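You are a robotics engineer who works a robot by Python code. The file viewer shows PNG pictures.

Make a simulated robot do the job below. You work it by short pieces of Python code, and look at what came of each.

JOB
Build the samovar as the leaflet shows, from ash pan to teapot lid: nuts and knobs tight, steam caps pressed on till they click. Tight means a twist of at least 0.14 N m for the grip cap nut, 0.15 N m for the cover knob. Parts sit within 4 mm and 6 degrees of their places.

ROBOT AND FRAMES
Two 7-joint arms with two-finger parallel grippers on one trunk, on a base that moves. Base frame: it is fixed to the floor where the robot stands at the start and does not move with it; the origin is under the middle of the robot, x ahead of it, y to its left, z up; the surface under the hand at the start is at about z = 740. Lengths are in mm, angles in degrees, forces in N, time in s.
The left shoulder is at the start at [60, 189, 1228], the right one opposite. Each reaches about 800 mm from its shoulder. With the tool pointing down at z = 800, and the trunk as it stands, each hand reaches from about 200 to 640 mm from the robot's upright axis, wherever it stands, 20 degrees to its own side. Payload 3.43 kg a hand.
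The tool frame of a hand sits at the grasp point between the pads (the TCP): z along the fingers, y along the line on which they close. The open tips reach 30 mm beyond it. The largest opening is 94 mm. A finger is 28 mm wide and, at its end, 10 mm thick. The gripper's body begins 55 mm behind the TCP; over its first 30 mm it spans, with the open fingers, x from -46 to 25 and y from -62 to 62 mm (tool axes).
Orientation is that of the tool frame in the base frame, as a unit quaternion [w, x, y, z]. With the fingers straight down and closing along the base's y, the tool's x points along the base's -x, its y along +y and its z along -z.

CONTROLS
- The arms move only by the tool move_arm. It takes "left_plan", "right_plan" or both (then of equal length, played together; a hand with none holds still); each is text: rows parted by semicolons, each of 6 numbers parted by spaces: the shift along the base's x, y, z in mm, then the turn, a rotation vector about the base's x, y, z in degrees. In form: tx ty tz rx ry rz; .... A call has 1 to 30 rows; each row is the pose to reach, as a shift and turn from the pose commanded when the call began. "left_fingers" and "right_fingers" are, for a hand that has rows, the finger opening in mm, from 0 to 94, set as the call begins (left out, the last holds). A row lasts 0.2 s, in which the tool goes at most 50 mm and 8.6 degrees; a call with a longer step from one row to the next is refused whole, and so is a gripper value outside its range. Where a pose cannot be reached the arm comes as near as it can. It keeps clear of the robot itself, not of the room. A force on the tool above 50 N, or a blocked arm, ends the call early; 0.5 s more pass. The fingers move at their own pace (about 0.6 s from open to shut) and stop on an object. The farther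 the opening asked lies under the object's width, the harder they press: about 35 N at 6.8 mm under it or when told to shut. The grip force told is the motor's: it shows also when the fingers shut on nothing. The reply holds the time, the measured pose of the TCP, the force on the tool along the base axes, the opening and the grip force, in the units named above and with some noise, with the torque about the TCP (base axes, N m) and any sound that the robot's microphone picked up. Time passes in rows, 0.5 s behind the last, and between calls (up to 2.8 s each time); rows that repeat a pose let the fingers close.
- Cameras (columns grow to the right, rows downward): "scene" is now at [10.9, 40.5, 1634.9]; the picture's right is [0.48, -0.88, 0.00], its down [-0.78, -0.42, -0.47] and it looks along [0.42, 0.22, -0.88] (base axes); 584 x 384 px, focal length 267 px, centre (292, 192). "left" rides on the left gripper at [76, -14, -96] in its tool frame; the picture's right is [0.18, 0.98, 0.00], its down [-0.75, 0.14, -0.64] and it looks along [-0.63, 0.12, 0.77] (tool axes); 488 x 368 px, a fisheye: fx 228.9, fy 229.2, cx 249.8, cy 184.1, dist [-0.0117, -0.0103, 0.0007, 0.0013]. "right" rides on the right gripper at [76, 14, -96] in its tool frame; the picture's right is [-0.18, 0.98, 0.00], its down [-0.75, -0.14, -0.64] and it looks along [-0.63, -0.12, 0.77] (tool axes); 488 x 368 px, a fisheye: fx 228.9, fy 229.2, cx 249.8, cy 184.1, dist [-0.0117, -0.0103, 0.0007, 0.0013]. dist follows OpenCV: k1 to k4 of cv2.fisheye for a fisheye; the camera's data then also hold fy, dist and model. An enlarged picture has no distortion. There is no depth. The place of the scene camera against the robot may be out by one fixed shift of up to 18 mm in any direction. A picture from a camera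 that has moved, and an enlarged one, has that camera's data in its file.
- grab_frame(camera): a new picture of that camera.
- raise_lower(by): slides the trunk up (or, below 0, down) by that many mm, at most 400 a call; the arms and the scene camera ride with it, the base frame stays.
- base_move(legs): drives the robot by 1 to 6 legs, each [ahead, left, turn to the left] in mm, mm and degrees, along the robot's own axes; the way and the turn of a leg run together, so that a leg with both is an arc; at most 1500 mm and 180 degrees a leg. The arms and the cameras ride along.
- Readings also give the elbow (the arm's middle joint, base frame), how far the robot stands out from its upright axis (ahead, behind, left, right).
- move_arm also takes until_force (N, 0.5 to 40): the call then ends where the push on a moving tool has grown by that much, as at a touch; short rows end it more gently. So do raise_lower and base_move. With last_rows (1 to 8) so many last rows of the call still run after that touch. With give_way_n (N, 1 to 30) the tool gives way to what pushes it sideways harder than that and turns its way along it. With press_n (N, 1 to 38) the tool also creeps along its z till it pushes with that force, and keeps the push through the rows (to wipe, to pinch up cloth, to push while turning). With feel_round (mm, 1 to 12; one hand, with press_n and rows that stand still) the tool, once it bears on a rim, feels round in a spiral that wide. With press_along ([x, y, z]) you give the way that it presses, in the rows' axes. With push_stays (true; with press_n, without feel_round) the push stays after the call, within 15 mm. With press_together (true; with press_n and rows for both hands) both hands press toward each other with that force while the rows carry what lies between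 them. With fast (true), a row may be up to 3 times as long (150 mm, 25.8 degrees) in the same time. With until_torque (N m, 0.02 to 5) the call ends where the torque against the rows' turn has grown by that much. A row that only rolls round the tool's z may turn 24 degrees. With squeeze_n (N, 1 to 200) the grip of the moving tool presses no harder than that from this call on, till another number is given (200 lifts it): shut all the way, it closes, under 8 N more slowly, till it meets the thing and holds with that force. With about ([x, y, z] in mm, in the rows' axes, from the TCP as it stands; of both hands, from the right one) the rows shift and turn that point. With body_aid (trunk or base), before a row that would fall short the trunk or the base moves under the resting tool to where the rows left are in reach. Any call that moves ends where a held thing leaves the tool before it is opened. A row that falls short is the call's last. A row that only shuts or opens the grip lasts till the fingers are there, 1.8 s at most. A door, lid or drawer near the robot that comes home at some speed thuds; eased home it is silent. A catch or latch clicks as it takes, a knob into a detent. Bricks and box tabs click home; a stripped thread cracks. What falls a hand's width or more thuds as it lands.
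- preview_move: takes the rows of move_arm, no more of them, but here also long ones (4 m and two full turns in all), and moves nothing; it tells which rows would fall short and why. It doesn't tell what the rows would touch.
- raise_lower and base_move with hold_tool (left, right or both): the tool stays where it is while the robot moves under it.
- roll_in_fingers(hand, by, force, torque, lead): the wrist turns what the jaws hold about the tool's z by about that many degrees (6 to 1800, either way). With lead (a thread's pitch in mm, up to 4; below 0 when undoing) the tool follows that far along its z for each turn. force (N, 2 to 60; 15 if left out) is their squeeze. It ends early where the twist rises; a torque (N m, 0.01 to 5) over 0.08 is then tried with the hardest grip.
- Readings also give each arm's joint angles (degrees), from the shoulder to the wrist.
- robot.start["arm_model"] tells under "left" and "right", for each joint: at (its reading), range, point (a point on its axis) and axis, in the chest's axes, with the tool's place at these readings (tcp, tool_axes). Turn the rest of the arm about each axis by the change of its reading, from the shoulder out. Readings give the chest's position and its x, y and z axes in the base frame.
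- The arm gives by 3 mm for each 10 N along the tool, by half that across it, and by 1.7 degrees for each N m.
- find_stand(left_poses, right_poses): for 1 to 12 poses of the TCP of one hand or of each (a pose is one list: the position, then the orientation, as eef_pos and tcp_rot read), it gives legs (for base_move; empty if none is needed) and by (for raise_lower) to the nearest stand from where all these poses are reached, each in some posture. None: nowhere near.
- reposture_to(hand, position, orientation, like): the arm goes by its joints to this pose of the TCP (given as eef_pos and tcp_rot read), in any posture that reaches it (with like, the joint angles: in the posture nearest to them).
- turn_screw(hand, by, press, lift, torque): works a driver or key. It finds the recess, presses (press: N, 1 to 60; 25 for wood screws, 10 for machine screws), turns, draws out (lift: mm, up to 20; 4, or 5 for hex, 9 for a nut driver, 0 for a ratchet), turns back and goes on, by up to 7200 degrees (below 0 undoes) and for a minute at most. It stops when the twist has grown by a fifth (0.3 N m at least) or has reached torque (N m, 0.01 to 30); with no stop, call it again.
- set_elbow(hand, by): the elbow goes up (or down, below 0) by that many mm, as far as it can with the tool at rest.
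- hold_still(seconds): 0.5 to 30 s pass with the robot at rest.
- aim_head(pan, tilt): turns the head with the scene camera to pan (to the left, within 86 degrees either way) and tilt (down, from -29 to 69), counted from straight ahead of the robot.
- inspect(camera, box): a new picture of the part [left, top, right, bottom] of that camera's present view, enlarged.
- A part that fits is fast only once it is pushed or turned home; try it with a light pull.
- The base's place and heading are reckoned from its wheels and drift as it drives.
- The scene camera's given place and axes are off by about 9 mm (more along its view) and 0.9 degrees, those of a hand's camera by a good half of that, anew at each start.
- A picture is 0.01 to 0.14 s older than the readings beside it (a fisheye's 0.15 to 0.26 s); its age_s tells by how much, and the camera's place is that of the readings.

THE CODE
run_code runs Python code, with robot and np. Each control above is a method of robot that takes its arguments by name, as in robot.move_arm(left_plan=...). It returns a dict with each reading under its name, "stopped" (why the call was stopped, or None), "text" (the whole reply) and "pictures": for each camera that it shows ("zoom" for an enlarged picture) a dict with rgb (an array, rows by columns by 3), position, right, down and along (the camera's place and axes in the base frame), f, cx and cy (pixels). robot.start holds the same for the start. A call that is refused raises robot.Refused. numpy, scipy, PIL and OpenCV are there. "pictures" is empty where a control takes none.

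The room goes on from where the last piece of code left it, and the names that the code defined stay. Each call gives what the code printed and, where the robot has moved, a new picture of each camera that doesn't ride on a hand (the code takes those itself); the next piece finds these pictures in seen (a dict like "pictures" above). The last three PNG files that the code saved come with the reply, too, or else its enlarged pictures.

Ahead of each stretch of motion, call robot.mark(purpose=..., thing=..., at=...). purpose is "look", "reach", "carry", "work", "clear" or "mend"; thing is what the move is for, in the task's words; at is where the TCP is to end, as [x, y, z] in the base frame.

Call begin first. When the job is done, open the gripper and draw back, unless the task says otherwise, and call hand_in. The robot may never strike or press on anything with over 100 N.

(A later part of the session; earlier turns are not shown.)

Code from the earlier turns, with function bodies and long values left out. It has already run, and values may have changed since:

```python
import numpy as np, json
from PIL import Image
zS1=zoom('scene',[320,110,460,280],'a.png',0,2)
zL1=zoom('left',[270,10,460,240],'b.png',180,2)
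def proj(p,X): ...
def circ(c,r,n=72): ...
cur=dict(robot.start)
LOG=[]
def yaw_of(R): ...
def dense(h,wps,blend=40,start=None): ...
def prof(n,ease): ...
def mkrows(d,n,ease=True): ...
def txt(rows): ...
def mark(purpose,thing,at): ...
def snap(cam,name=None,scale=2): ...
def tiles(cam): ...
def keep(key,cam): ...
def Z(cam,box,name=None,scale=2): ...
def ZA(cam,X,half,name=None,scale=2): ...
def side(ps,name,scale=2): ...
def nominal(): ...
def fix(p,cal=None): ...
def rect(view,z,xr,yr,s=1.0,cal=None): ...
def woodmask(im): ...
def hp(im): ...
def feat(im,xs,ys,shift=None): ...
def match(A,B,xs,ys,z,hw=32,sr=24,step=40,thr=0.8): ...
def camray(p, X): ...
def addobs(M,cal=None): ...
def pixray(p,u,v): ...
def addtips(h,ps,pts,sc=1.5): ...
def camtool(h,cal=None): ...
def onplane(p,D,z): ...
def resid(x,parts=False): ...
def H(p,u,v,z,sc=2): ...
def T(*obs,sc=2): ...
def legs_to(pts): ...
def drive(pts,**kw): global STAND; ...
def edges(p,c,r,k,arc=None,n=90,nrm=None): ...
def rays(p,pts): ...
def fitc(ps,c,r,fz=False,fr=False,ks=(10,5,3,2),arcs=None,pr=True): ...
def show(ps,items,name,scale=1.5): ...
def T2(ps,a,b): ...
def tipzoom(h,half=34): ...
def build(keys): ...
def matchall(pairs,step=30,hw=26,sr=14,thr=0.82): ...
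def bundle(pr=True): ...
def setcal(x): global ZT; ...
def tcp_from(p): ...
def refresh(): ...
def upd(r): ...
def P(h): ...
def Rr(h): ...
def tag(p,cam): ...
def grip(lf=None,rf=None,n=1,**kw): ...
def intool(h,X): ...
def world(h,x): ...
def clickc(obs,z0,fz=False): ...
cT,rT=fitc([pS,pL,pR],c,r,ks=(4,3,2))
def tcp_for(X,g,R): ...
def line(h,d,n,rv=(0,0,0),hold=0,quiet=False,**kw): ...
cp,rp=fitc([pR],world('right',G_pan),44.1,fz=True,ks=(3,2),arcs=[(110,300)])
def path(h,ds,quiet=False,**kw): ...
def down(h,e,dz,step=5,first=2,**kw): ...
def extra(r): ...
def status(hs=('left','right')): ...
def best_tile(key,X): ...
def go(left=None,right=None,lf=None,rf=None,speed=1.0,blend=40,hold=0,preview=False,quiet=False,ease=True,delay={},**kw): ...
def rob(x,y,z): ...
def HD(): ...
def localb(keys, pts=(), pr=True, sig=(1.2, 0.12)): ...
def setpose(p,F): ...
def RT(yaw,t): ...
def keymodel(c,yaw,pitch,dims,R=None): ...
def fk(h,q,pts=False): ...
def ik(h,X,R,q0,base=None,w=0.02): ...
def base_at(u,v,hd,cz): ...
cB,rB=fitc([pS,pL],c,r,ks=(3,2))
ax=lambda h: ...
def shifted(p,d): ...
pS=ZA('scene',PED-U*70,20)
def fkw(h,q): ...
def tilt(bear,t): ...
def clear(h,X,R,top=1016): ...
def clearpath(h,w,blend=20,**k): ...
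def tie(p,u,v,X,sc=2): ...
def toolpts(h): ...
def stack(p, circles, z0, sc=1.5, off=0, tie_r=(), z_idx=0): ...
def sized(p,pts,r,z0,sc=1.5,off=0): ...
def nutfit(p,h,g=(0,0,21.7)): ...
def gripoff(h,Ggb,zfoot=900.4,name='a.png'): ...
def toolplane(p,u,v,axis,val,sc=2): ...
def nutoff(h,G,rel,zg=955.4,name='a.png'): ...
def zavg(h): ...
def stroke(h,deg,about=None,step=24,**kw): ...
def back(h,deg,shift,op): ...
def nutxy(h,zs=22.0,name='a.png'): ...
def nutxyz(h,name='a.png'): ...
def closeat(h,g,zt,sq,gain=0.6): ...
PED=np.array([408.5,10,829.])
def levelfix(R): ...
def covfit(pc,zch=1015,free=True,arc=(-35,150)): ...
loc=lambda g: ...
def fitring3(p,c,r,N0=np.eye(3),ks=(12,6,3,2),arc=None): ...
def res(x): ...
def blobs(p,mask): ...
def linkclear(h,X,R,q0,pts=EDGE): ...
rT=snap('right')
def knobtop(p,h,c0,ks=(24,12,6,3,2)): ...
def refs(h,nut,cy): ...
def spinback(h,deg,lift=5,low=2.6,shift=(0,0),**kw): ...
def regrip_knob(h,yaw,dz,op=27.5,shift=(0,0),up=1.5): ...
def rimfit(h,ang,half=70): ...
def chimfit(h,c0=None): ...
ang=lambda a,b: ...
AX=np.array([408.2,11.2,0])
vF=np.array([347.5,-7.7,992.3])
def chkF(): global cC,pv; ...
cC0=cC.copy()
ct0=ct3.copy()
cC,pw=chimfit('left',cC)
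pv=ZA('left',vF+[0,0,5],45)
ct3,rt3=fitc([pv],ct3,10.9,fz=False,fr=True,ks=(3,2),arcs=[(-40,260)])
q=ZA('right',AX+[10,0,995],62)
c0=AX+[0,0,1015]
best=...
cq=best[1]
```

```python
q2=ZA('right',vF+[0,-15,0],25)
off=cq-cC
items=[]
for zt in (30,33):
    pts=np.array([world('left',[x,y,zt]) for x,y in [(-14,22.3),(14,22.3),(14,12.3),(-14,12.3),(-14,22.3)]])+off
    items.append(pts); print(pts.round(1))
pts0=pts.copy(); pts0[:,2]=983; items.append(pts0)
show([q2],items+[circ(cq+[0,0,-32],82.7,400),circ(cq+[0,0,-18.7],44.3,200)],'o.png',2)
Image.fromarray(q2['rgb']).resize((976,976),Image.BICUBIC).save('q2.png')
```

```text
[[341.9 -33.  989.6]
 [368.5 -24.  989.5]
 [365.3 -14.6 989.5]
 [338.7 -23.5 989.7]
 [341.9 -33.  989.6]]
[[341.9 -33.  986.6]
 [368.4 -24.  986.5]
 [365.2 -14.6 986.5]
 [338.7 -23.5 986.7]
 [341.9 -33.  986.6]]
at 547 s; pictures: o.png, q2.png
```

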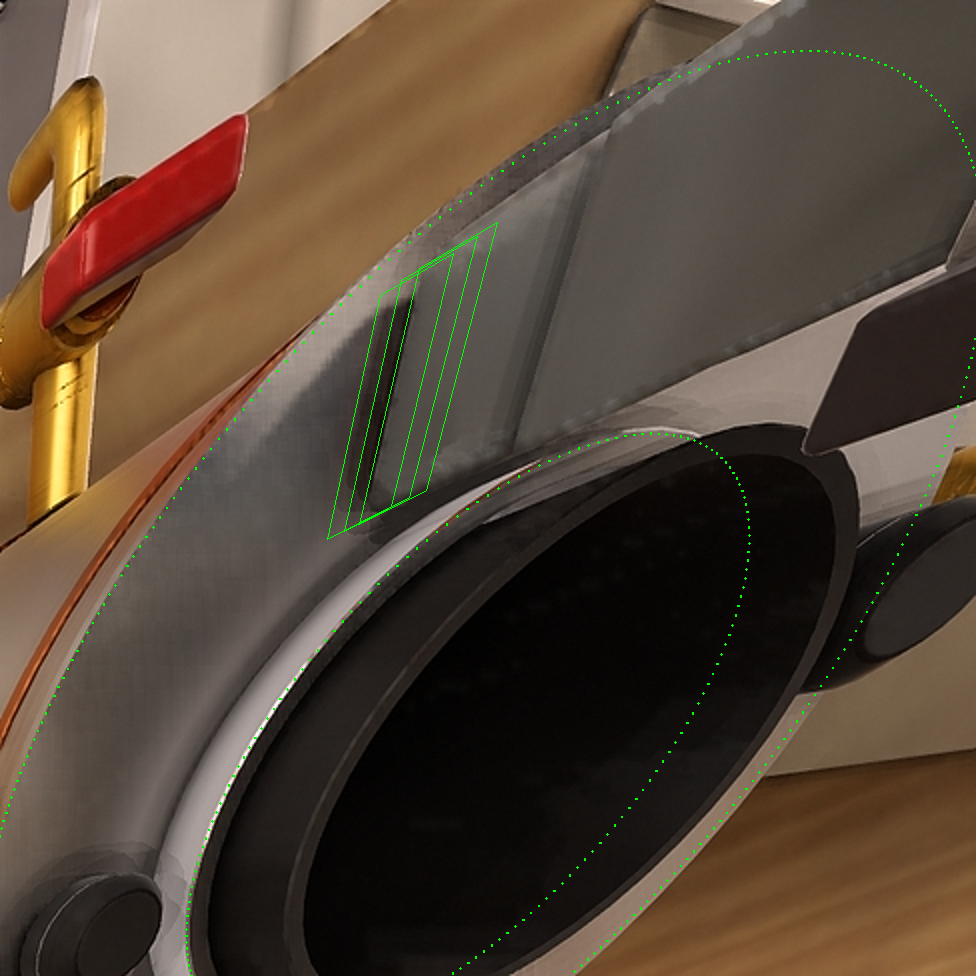

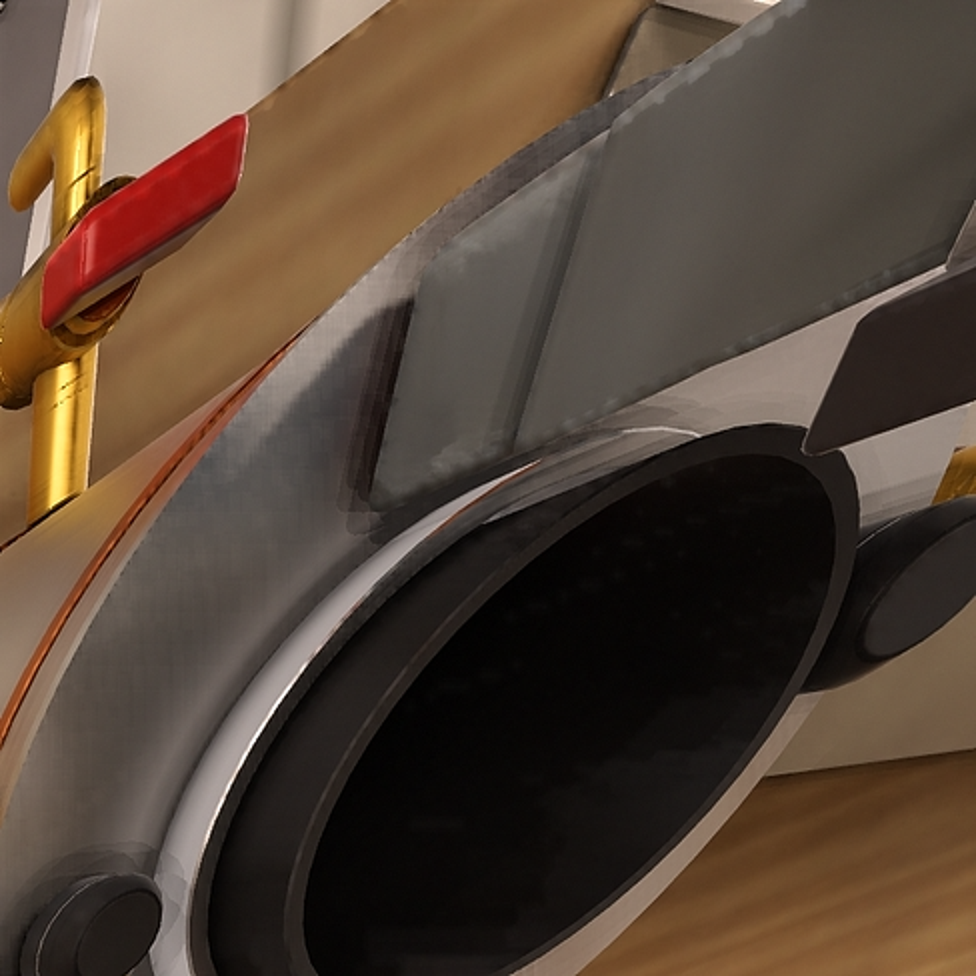

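```python
mark('mend','front steam cap',P('left')+[0,0,10])
relIn=np.array([-60.55,-19.05,0])
r=line('left',[0,0,10.5],3)
def capchk():
    global cC,pv,ct3
    cC,pw=chimfit('left',cC)
    pv=ZA('left',vF+[0,0,5],45)
    ct3,rt3=fitc([pv],world('left',[-1.1,-0.1,16.8]),10.9,fz=True,fr=True,ks=(5,3,2),arcs=[(-40,260)],pr=False)
    ct3,rt3=fitc([pv],ct3,10.9,fz=False,fr=True,ks=(3,2),arcs=[(-40,260)],pr=False)
    print('cap top - chimney',(ct3-cC).round(2),'e',(relIn-(ct3-cC))[:2].round(2),'in tool',intool('left',ct3))
    show([pv],[circ(ct3,10.9,40),circ(ct3-[0,0,14],13,40),circ(ct3-[0,0,4.1],13,40),circ(cC+relIn+[0,0,-31.5],9.4,40)],'o.png',2)
capchk()
```

```text
left [ 347.6   -7.1 1028.3] eef [ 348.9   -6.6 1029.4] uv [ 319.6 -136.8 1028.3] yaw -161.4 z [-0.006, -0.001, -1.0] F [-0.8, 0.5, 0.5] T [0.01, -0.02, 0.0] open 24.5 g 34.1 j [-54, 27, 34, 103, 1, 16, -114] elz 1486.2
t 547.6 base [85.1, 50.1, 6.1] chest z 1299.2
chimney [ 407.3   11.3 1014.5] 111
cap top - chimney [-60.7 -18.7  -3. ] e [ 0.2 -0.3] in tool [-0.9 -0.  16.8]
at 549 s; pictures: scene, o.png
```

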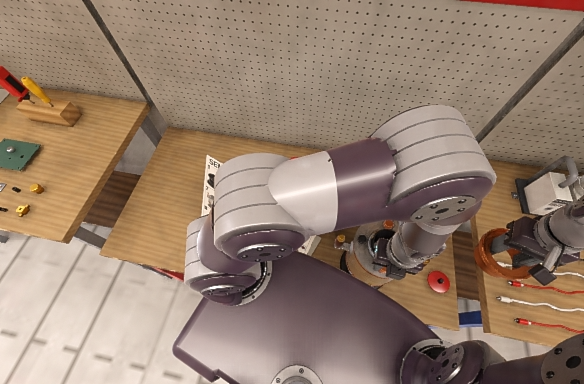

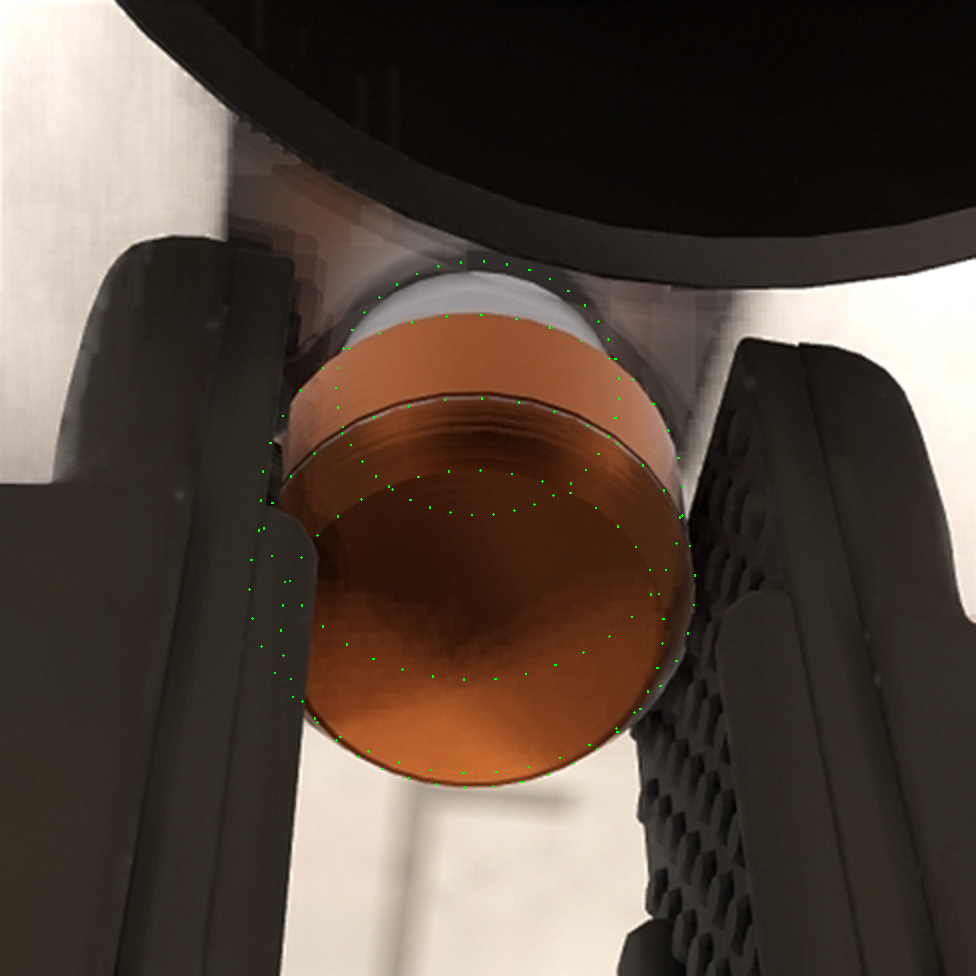

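```python
mark('work','front steam cap',P('left')+[0,0,-13])
e0=cur['left_elbow'][2]
r=down('left',[0,-0.4],10.5,step=1.5,first=1,until_force=8)
print('elbow drop',e0-cur['left_elbow'][2])
capchk()
```

```text
>> stopped in row 7 (left hand): the force on the tool changed by as much as was asked; the commanded pose now lies on the row's line, as far along as the tool got
left [ 348.7   -8.5 1025.1] eef [ 349.9   -8.8 1025.2] uv [ 320.1 -138.6 1025.1] yaw -161.4 z [-0.005, -0.002, -1.0] F [0.1, -0.3, -0.6] T [-0.01, -0.02, -0.03] open 24.5 g 33.3 j [-54, 28, 34, 102, 1, 15, -114] elz 1481.1
t 550.8 base [85.1, 50.1, 6.0] chest z 1299.1
elbow drop 5.100000000000136
chimney [ 406.7   11.3 1014.9] 101
cap top - chimney [-58.9 -20.3  -6.3] e [-1.6  1.3] in tool [-1.   0.2 16.6]
at 552 s; pictures: scene, o.png
```

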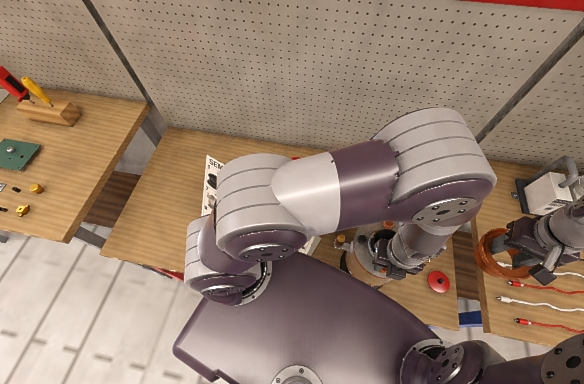

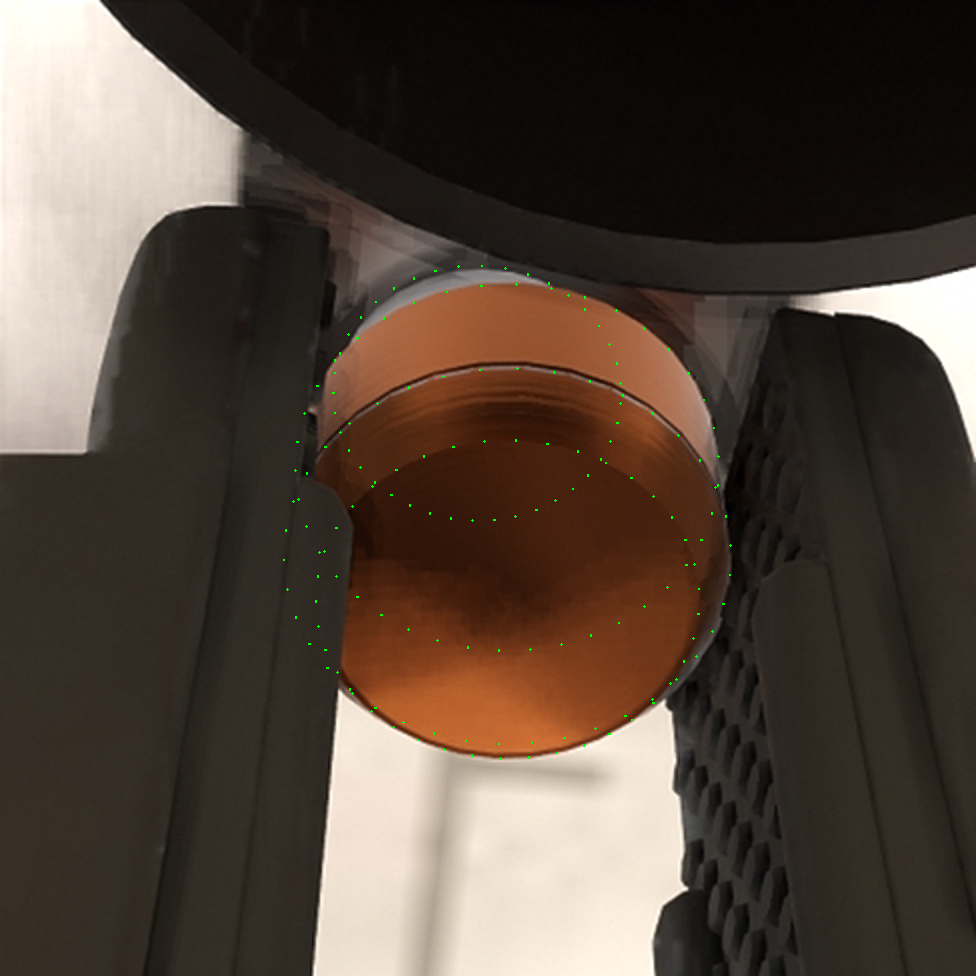

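```python
r=path('left',[[-1.6,1.0,0.3]])
capchk()
```

```text
left [ 346.8   -8.  1025.2] eef [ 348.1   -7.3 1025.6] uv [ 318.6 -137.4 1025.2] yaw -161.4 z [-0.005, -0.002, -1.0] F [-0.6, -0.6, 0.1] T [0.01, -0.02, 0.01] open 24.5 g 33.2 j [-54, 28, 34, 103, 1, 15, -114] elz 1483.2
t 554.4 base [85.1, 50.1, 6.1] chest z 1299.2
chimney [ 406.9   10.3 1014.5] 113
cap top - chimney [-61.2 -18.6  -6. ] e [ 0.6 -0.5] in tool [-1.  -0.1 16.8]
at 556 s; pictures: scene, o.png
```

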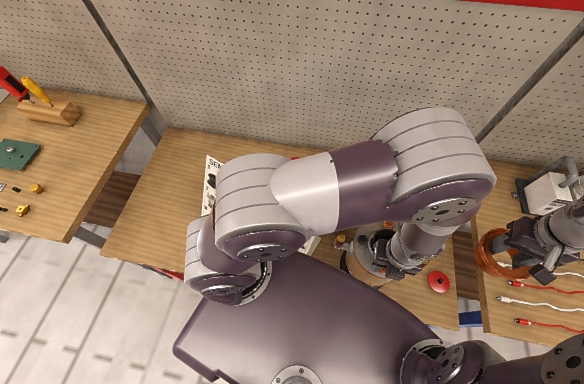

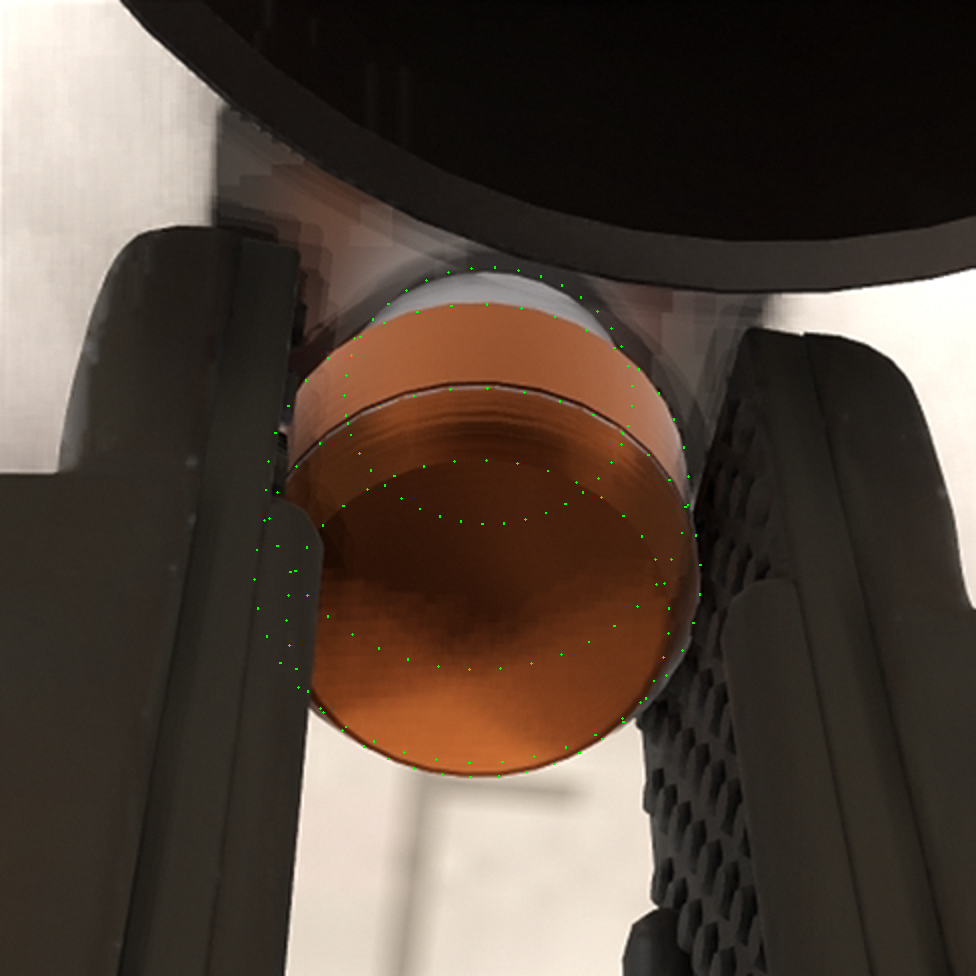

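```python
e0=cur['left_elbow'][2]
r=down('left',[0.2,-0.3],8,step=1.2,first=1,until_force=9)
dr=e0-cur['left_elbow'][2]; print('elbow drop',dr)
if r['stopped'] is None or dr>5:
    r=down('left',[0,0],15,step=2,until_force=30)
    print(r.get('heard'))
capchk()
```

```text
left [ 346.7   -6.7 1016.2] eef [ 347.8   -7.3 1017.2] uv [ 318.9 -136.1 1016.2] yaw -161.4 z [-0.006, -0.002, -1.0] F [0.8, 0.4, 0.2] T [-0.03, -0.02, -0.01] open 24.5 g 33.8 j [-54, 29, 35, 102, 1, 14, -114] elz 1477.9
t 559.1 base [85.1, 50.1, 6.1] chest z 1299.2
elbow drop 5.2999999999999545
>> stopped in row 8 (left hand): the force on the tool changed by as much as was asked; the commanded pose now lies on the row's line, as far along as the tool got
left [ 346.8   -8.9 1012.9] eef [ 348.8   -9.3 1012.9] uv [ 318.2 -138.1 1012.9] yaw -161.4 z [-0.002, -0.001, -1.0] F [0.8, -0.1, 1.8] T [0.07, -0.03, -0.05] open 24.5 g 33.5 j [-54, 30, 35, 101, 1, 14, -114] elz 1472.9
t 561.7 base [85.1, 50.1, 6.0] chest z 1299.0
None
chimney [ 406.2   10.  1014.5] 106
cap top - chimney [-60.4 -19.  -16.5] e [-0.1 -0. ] in tool [-1.  -0.1 14.8]
at 563 s; pictures: scene, o.png
```

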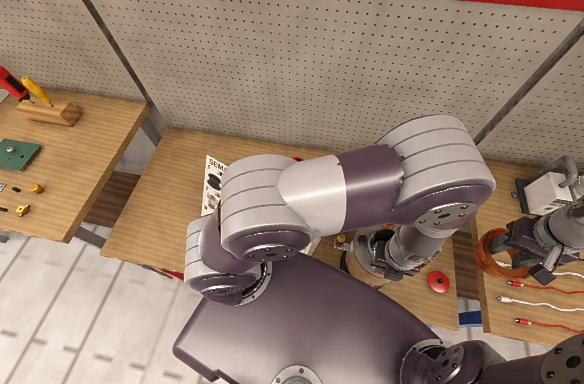

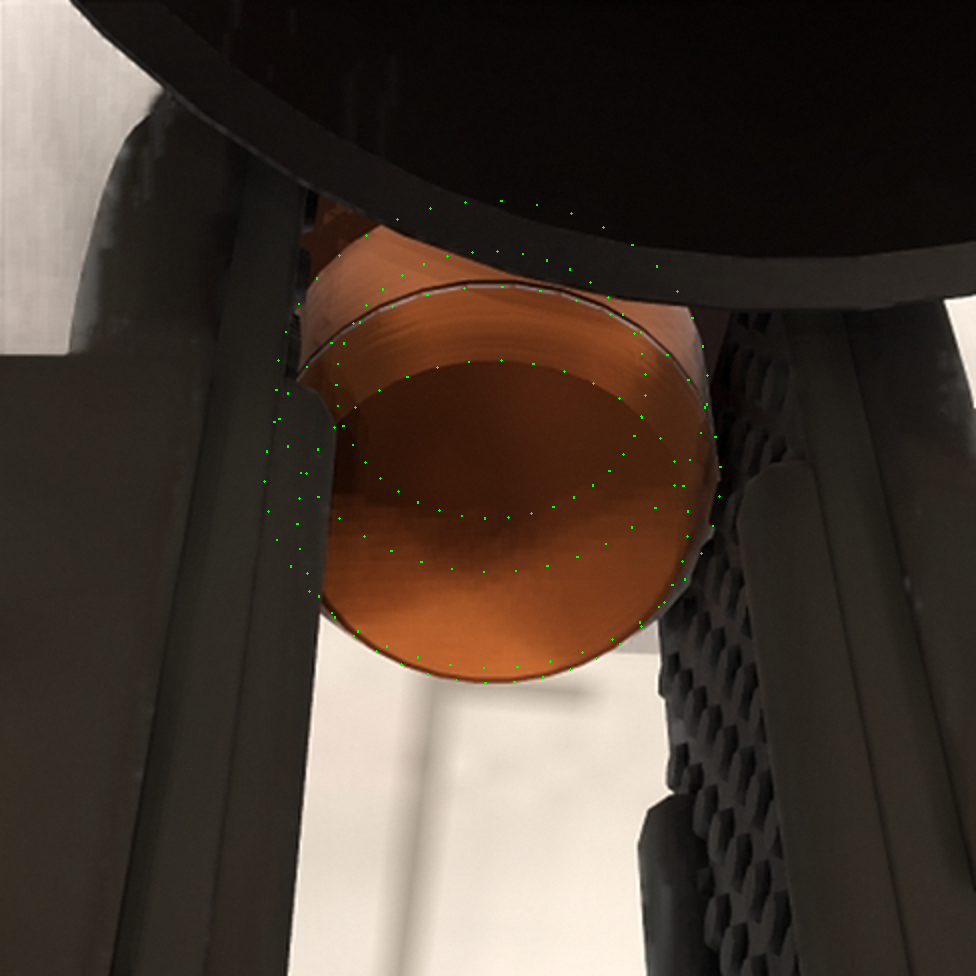

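```python
print(r['text'][-400:])
r=line('left',[0,0,5],5,until_force=5)
print(r.get('heard'))
capchk()
```

```text
.0]
robot x, y, heading: [85.1, 50.1, 6.0]
stands out: [422.0, 258.0, 279.0, 338.0]
chest position: [85.3, 49.0, 1299.0]
chest axes: [[0.9946, 0.1036, -0.0009], [-0.1036, 0.9946, 0.0012], [0.001, -0.0011, 1.0]]
head pan, tilt: [28.4, 61.7]
stopped in row 8 (left hand): the force on the tool changed by as much as was asked; the commanded pose now lies on the row's line, as far along as the tool got
>> stopped in row 3 (left hand): the force on the tool changed by as much as was asked; the commanded pose now lies on the row's line, as far along as the tool got
left [ 346.1   -7.1 1014. ] eef [ 346.6   -7.2 1014.8] uv [ 318.3 -136.2 1014. ] yaw -161.4 z [-0.004, -0.002, -1.0] F [1.9, -0.3, -0.5] T [0.0, -0.08, 0.01] open 24.5 g 33.8 j [-54, 29, 35, 102, 1, 14, -114] elz 1475.4
t 565.9 base [85.1, 50.1, 6.1] chest z 1298.6
None
chimney [ 406.7   11.1 1014.5] 105
cap top - chimney [-61.  -17.9 -16.8] e [ 0.4 -1.2] in tool [-0.3 -0.4 16.3]
at 567 s; pictures: scene, o.png
```

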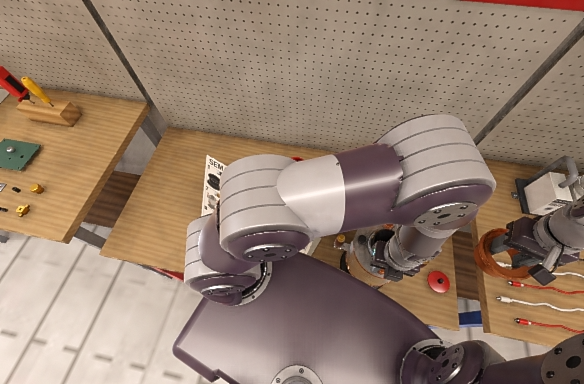

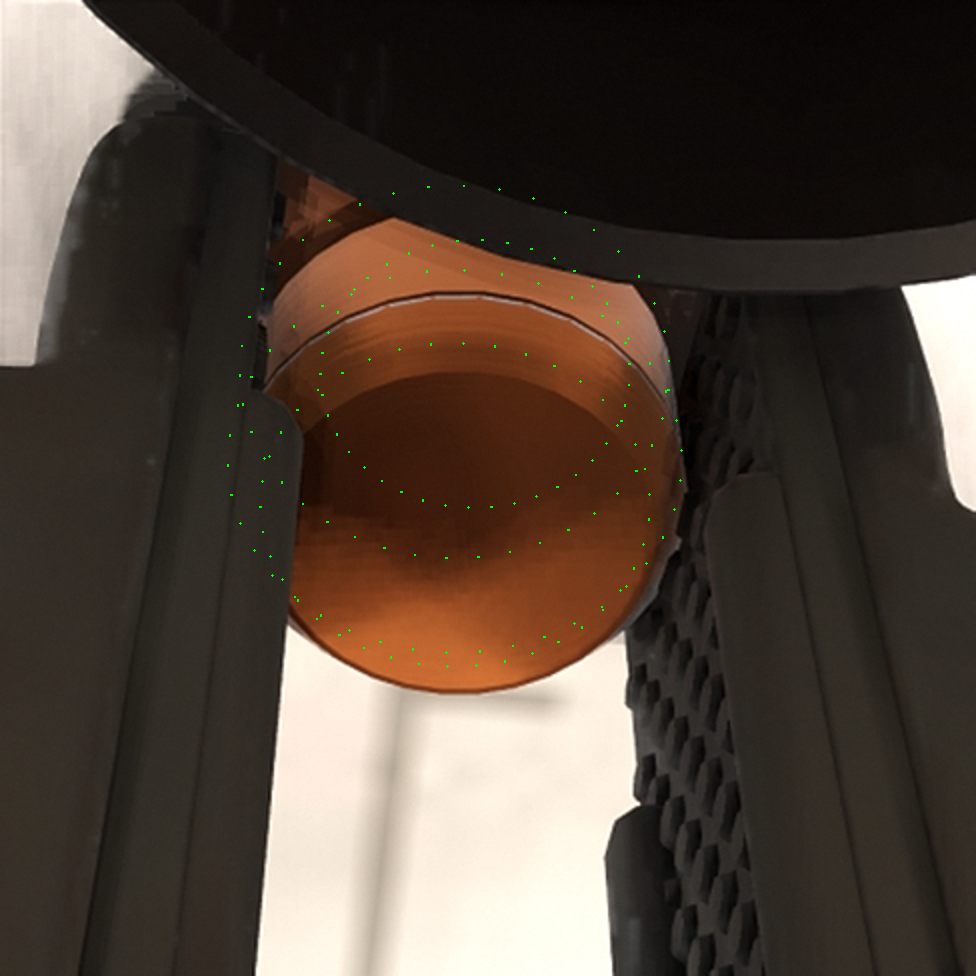

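```python
def capchk(g0=[-1.0,-0.1,14.8]):
    global cC,pv,ct3
    cC,pw=chimfit('left',cC)
    pv=ZA('left',vF+[0,0,5],45)
    ct3,rt3=fitc([pv],world('left',g0),10.9,fz=True,fr=True,ks=(10,5,3,2),arcs=[(-40,260)],pr=False)
    ct3,rt3=fitc([pv],ct3,10.9,fz=False,fr=True,ks=(3,2),arcs=[(-40,260)])
    print('cap top - chimney',(ct3-cC).round(2),'e',(relIn-(ct3-cC))[:2].round(2),'in tool',intool('left',ct3))
    show([pv],[circ(ct3,10.9,40),circ(ct3-[0,0,14],13,40),circ(ct3-[0,0,4.1],13,40),circ(cC,38.8,200)],'o.png',2)
capchk()
q2=ZA('right',vF+[0,-15,0],25,'q2.png')
```

```text
chimney [ 406.6   11.1 1014.5] 105
circle [345.15, -7.39, 999.43] r 10.90 n 72 inl 1.00 med 0.03
cap top - chimney [-61.5 -18.5 -15.1] e [ 0.9 -0.6] in tool [-1.  -0.  14.6]
at 571 s; pictures: o.png, q2.png
```

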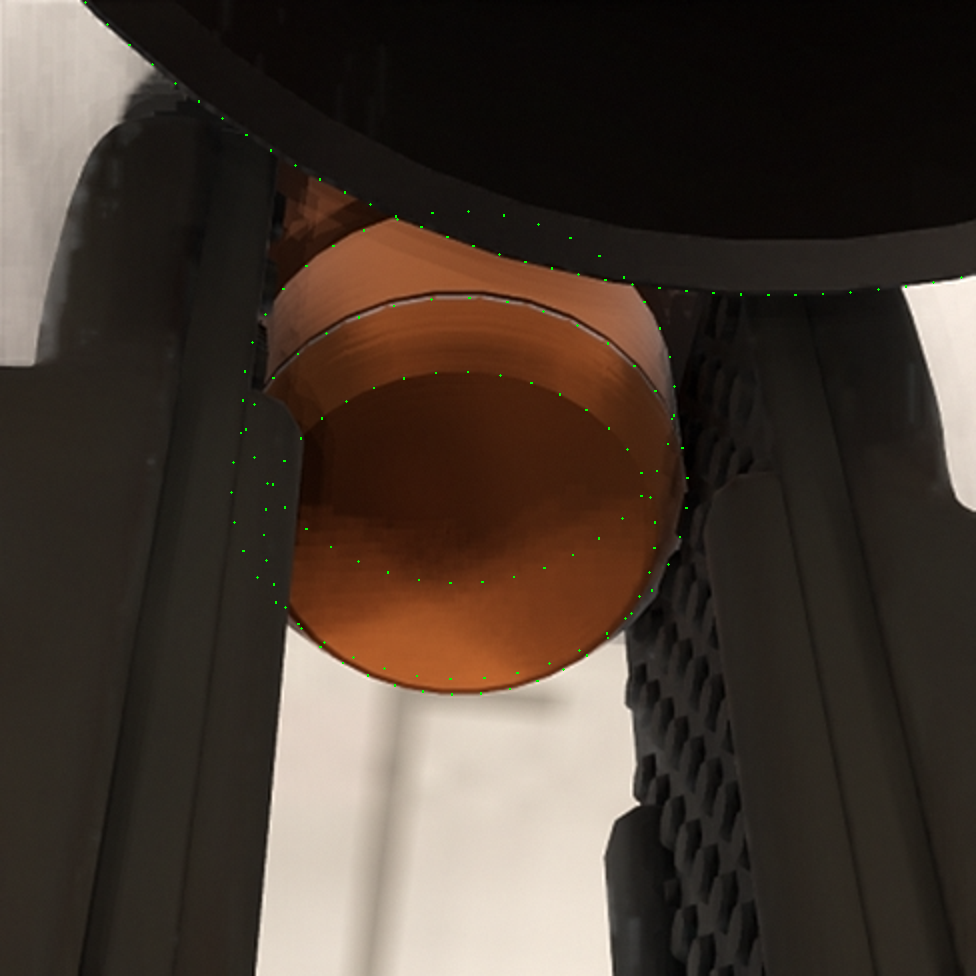

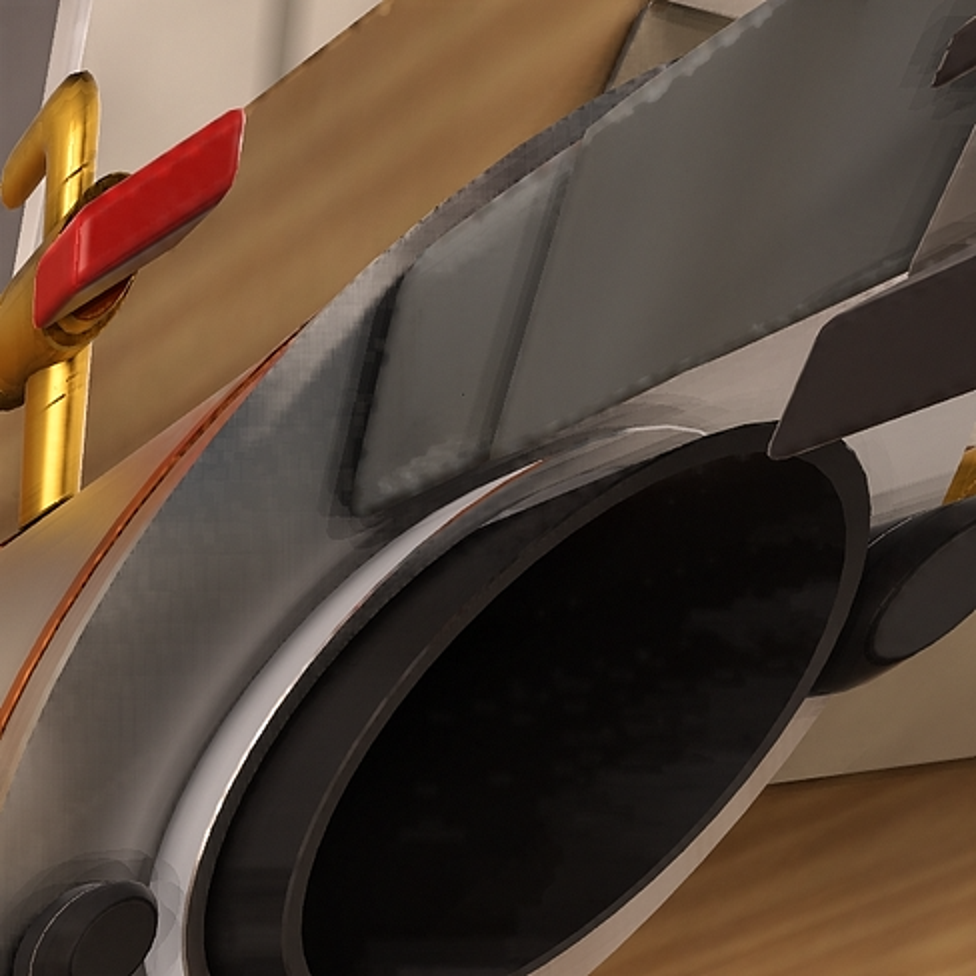

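```python
import os,glob
fs=sorted(glob.glob('*.png'),key=os.path.getmtime); print(os.getcwd(),fs)
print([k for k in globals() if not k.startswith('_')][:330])
print(len(LOG))
```

```text
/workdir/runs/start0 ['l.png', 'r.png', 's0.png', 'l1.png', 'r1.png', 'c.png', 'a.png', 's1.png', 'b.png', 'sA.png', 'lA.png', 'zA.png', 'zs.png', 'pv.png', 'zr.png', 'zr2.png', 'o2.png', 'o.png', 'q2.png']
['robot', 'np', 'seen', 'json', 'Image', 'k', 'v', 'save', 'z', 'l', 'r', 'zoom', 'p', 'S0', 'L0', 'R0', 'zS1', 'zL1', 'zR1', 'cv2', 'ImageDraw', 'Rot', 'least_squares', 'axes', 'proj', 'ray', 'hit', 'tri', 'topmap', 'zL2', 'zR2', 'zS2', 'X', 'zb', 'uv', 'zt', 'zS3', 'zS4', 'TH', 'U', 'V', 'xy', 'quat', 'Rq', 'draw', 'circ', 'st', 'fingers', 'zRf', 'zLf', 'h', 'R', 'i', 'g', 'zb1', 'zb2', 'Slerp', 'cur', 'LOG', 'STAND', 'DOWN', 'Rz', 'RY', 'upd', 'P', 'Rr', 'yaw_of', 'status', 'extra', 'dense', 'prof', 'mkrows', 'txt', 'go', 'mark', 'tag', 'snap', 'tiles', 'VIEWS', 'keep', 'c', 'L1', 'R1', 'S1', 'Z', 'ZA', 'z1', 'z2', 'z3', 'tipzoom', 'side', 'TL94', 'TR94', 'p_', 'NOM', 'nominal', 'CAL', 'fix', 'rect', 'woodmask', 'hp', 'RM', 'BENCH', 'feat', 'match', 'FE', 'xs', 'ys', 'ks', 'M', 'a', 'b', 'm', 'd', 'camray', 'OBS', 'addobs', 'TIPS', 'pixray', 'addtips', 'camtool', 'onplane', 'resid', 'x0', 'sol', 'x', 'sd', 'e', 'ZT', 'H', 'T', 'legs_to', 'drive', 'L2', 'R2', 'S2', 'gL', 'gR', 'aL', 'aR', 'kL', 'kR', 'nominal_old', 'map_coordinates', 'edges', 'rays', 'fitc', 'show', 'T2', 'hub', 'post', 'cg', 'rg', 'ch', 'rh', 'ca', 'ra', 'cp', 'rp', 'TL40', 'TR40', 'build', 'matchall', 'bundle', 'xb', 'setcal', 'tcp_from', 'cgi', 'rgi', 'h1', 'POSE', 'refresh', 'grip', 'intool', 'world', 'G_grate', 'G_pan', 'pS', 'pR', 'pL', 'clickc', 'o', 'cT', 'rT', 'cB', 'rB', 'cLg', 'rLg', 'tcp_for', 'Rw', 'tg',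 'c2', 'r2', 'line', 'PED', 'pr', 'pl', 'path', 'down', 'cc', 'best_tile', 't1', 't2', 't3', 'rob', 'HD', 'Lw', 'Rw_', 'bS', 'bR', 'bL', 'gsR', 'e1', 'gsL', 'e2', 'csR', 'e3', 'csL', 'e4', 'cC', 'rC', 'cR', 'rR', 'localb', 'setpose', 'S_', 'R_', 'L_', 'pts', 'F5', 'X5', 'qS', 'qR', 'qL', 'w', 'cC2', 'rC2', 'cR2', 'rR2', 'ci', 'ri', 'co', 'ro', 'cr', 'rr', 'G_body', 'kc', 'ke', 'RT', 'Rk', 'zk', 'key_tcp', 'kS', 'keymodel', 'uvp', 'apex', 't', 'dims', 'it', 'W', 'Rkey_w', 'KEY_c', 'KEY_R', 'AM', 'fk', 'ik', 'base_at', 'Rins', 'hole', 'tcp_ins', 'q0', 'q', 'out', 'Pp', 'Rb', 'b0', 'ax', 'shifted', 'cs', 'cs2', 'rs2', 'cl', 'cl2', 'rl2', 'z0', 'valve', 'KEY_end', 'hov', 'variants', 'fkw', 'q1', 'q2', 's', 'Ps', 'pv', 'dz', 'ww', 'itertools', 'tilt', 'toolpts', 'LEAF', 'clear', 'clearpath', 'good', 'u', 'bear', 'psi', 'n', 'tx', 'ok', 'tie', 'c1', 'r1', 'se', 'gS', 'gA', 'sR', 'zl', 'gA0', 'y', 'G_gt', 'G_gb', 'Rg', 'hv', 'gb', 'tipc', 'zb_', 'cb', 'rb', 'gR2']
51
at 571 s; pictures: none, as the robot has not moved
```

```python
print(PED,cT,rT,cB,rB,rp)
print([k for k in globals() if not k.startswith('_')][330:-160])
def up(p,name,s=2):
    im=Image.fromarray(p['rgb']); im.resize((im.width*s,im.height*s),Image.BICUBIC).save(name)
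up(pS,'a.png'); up(zS1,'b.png'); up(zL1,'c.png')
```

```text
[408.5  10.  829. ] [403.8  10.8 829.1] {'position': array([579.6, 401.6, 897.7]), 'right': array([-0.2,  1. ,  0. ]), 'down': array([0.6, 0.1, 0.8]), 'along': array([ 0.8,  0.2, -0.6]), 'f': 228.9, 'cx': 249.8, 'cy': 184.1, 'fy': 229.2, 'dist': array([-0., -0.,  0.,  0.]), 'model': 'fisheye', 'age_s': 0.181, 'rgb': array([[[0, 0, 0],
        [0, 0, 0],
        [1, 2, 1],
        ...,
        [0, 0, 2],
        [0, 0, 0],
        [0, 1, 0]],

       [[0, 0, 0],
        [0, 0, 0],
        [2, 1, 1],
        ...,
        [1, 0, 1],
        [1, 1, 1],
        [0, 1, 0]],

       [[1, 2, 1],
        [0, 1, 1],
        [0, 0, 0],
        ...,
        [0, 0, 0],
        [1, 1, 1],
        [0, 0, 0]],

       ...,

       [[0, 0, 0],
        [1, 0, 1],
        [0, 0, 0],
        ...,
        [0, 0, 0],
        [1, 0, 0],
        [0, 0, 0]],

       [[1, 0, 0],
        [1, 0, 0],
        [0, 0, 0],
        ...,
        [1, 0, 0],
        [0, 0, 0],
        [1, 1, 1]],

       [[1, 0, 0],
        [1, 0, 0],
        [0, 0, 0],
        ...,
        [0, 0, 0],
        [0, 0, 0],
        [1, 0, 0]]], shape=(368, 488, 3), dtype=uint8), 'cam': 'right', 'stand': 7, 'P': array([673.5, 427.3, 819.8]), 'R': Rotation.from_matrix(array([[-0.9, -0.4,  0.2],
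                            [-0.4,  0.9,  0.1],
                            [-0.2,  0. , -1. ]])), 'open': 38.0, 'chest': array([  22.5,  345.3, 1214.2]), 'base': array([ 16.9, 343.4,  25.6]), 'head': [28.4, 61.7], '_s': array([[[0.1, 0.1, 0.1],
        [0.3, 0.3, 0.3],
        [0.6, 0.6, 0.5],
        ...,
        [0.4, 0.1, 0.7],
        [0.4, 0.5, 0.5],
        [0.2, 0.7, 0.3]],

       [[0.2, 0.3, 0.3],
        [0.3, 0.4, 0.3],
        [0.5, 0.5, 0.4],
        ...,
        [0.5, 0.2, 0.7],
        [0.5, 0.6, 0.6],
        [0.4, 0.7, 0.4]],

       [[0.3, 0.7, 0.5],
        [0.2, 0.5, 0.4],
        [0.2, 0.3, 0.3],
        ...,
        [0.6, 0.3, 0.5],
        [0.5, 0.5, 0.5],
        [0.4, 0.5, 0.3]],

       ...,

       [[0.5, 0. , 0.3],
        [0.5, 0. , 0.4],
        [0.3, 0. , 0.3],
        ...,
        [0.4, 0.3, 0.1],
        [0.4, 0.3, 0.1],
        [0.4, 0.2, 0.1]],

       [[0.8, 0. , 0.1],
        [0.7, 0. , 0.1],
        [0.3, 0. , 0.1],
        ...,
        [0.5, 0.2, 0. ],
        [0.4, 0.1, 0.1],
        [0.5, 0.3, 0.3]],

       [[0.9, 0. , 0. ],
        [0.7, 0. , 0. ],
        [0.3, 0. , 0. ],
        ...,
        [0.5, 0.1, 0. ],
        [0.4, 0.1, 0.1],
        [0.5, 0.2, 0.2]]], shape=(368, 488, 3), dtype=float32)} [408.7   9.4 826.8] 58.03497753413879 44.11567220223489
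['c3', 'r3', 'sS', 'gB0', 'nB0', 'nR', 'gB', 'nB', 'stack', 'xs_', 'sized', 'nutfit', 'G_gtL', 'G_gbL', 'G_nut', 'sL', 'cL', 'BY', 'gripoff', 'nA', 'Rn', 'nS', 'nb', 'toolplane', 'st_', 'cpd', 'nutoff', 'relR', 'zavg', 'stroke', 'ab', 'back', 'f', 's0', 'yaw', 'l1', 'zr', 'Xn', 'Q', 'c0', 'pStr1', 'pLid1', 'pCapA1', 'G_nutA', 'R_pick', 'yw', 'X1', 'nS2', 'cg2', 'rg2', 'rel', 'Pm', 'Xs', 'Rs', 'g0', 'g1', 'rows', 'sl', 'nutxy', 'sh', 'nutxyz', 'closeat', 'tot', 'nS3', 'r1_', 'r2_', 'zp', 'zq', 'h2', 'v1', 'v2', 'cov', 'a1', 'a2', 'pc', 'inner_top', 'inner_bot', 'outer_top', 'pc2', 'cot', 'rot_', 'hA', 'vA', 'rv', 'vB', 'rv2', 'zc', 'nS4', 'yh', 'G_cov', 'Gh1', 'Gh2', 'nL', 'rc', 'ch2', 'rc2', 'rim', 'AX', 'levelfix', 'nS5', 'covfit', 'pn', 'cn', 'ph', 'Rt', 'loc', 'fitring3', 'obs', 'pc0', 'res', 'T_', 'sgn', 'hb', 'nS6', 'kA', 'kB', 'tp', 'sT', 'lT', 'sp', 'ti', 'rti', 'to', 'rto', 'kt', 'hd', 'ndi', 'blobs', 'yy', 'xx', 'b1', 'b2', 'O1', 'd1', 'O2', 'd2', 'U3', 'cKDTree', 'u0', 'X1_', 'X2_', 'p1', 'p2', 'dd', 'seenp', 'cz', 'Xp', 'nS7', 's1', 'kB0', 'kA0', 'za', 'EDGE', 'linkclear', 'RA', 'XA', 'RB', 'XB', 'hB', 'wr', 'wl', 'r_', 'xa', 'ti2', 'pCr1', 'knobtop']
at 571 s; pictures: a.png, b.png, c.png
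```

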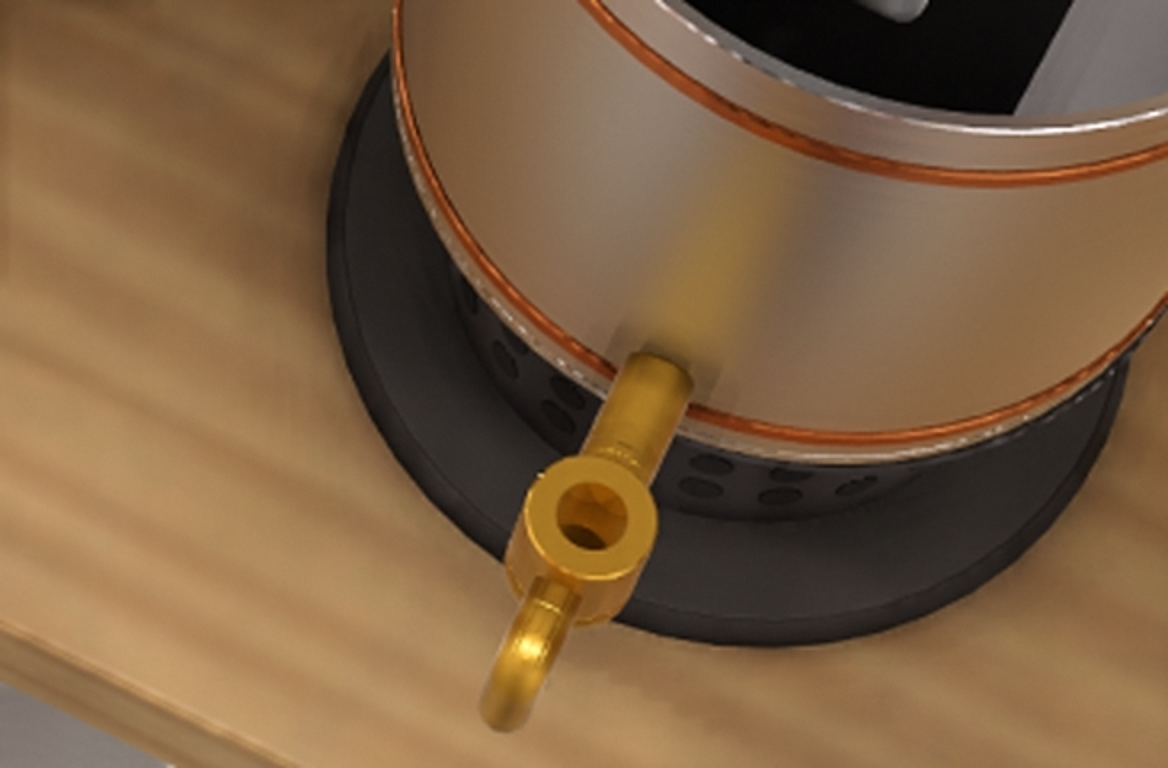

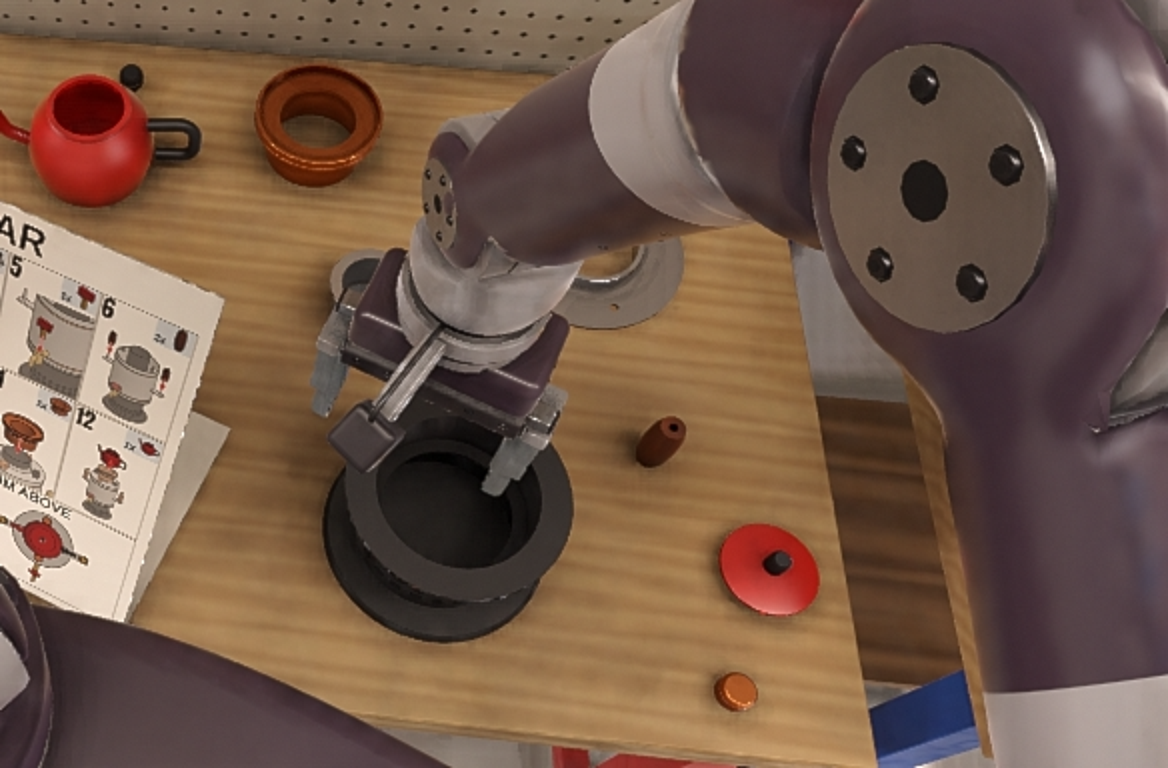

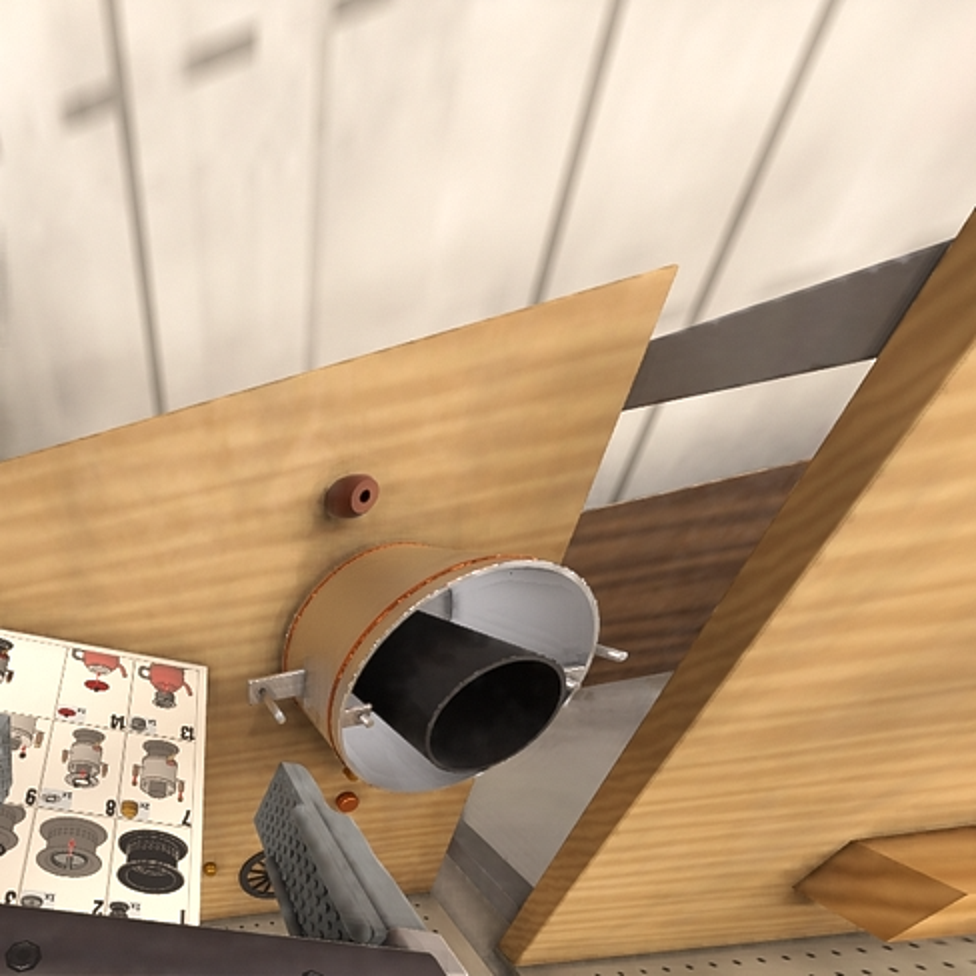

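```python
mark('mend','front steam cap',P('left')+[0,0,20])
r=path('left',[[0,0,0],[0,0,0],[0,0,0],[0,0,7],[0,0,15],[0,0,21]],left_fingers=32)
cC,pw=chimfit('left',cC)
pv=ZA('left',vF+[0,0,5],45)
ct3,rt3=fitc([pv],cC+relIn+[0,0,-15.5],10.9,fz=True,fr=True,ks=(10,5,3,2),arcs=[(-40,260)],pr=False)
ct3,rt3=fitc([pv],ct3,10.9,fz=False,fr=True,ks=(3,2),arcs=[(-40,260)])
print('cap top - chimney',(ct3-cC).round(2),'in tool',intool('left',ct3))
show([pv],[circ(ct3,10.9,40),circ(ct3-[0,0,14],13,40),circ(ct3-[0,0,4.1],13,40),circ(cC,38.8,200)],'o.png',2)
```

```text
>> heard: snap
left [ 347.6   -7.  1035.9] eef [ 347.7   -7.4 1036.1] uv [ 319.7 -136.7 1035.9] yaw -161.3 z [-0.005, -0.002, -1.0] F [0.0, 0.1, 0.0] T [0.02, -0.02, -0.02] open 32.2 g 0.0 j [-54, 26, 34, 104, 1, 16, -114] elz 1491.4
t 572.6 base [85.1, 50.1, 6.1] chest z 1298.6
chimney [ 407.8   10.2 1015.1] 116
circle [346.75, -8.42, 1000.18] r 10.90 n 88 inl 1.00 med 0.03
cap top - chimney [-61.1 -18.6 -14.9] in tool [-1.   1.1 35.7]
at 574 s; pictures: scene, o.png
```

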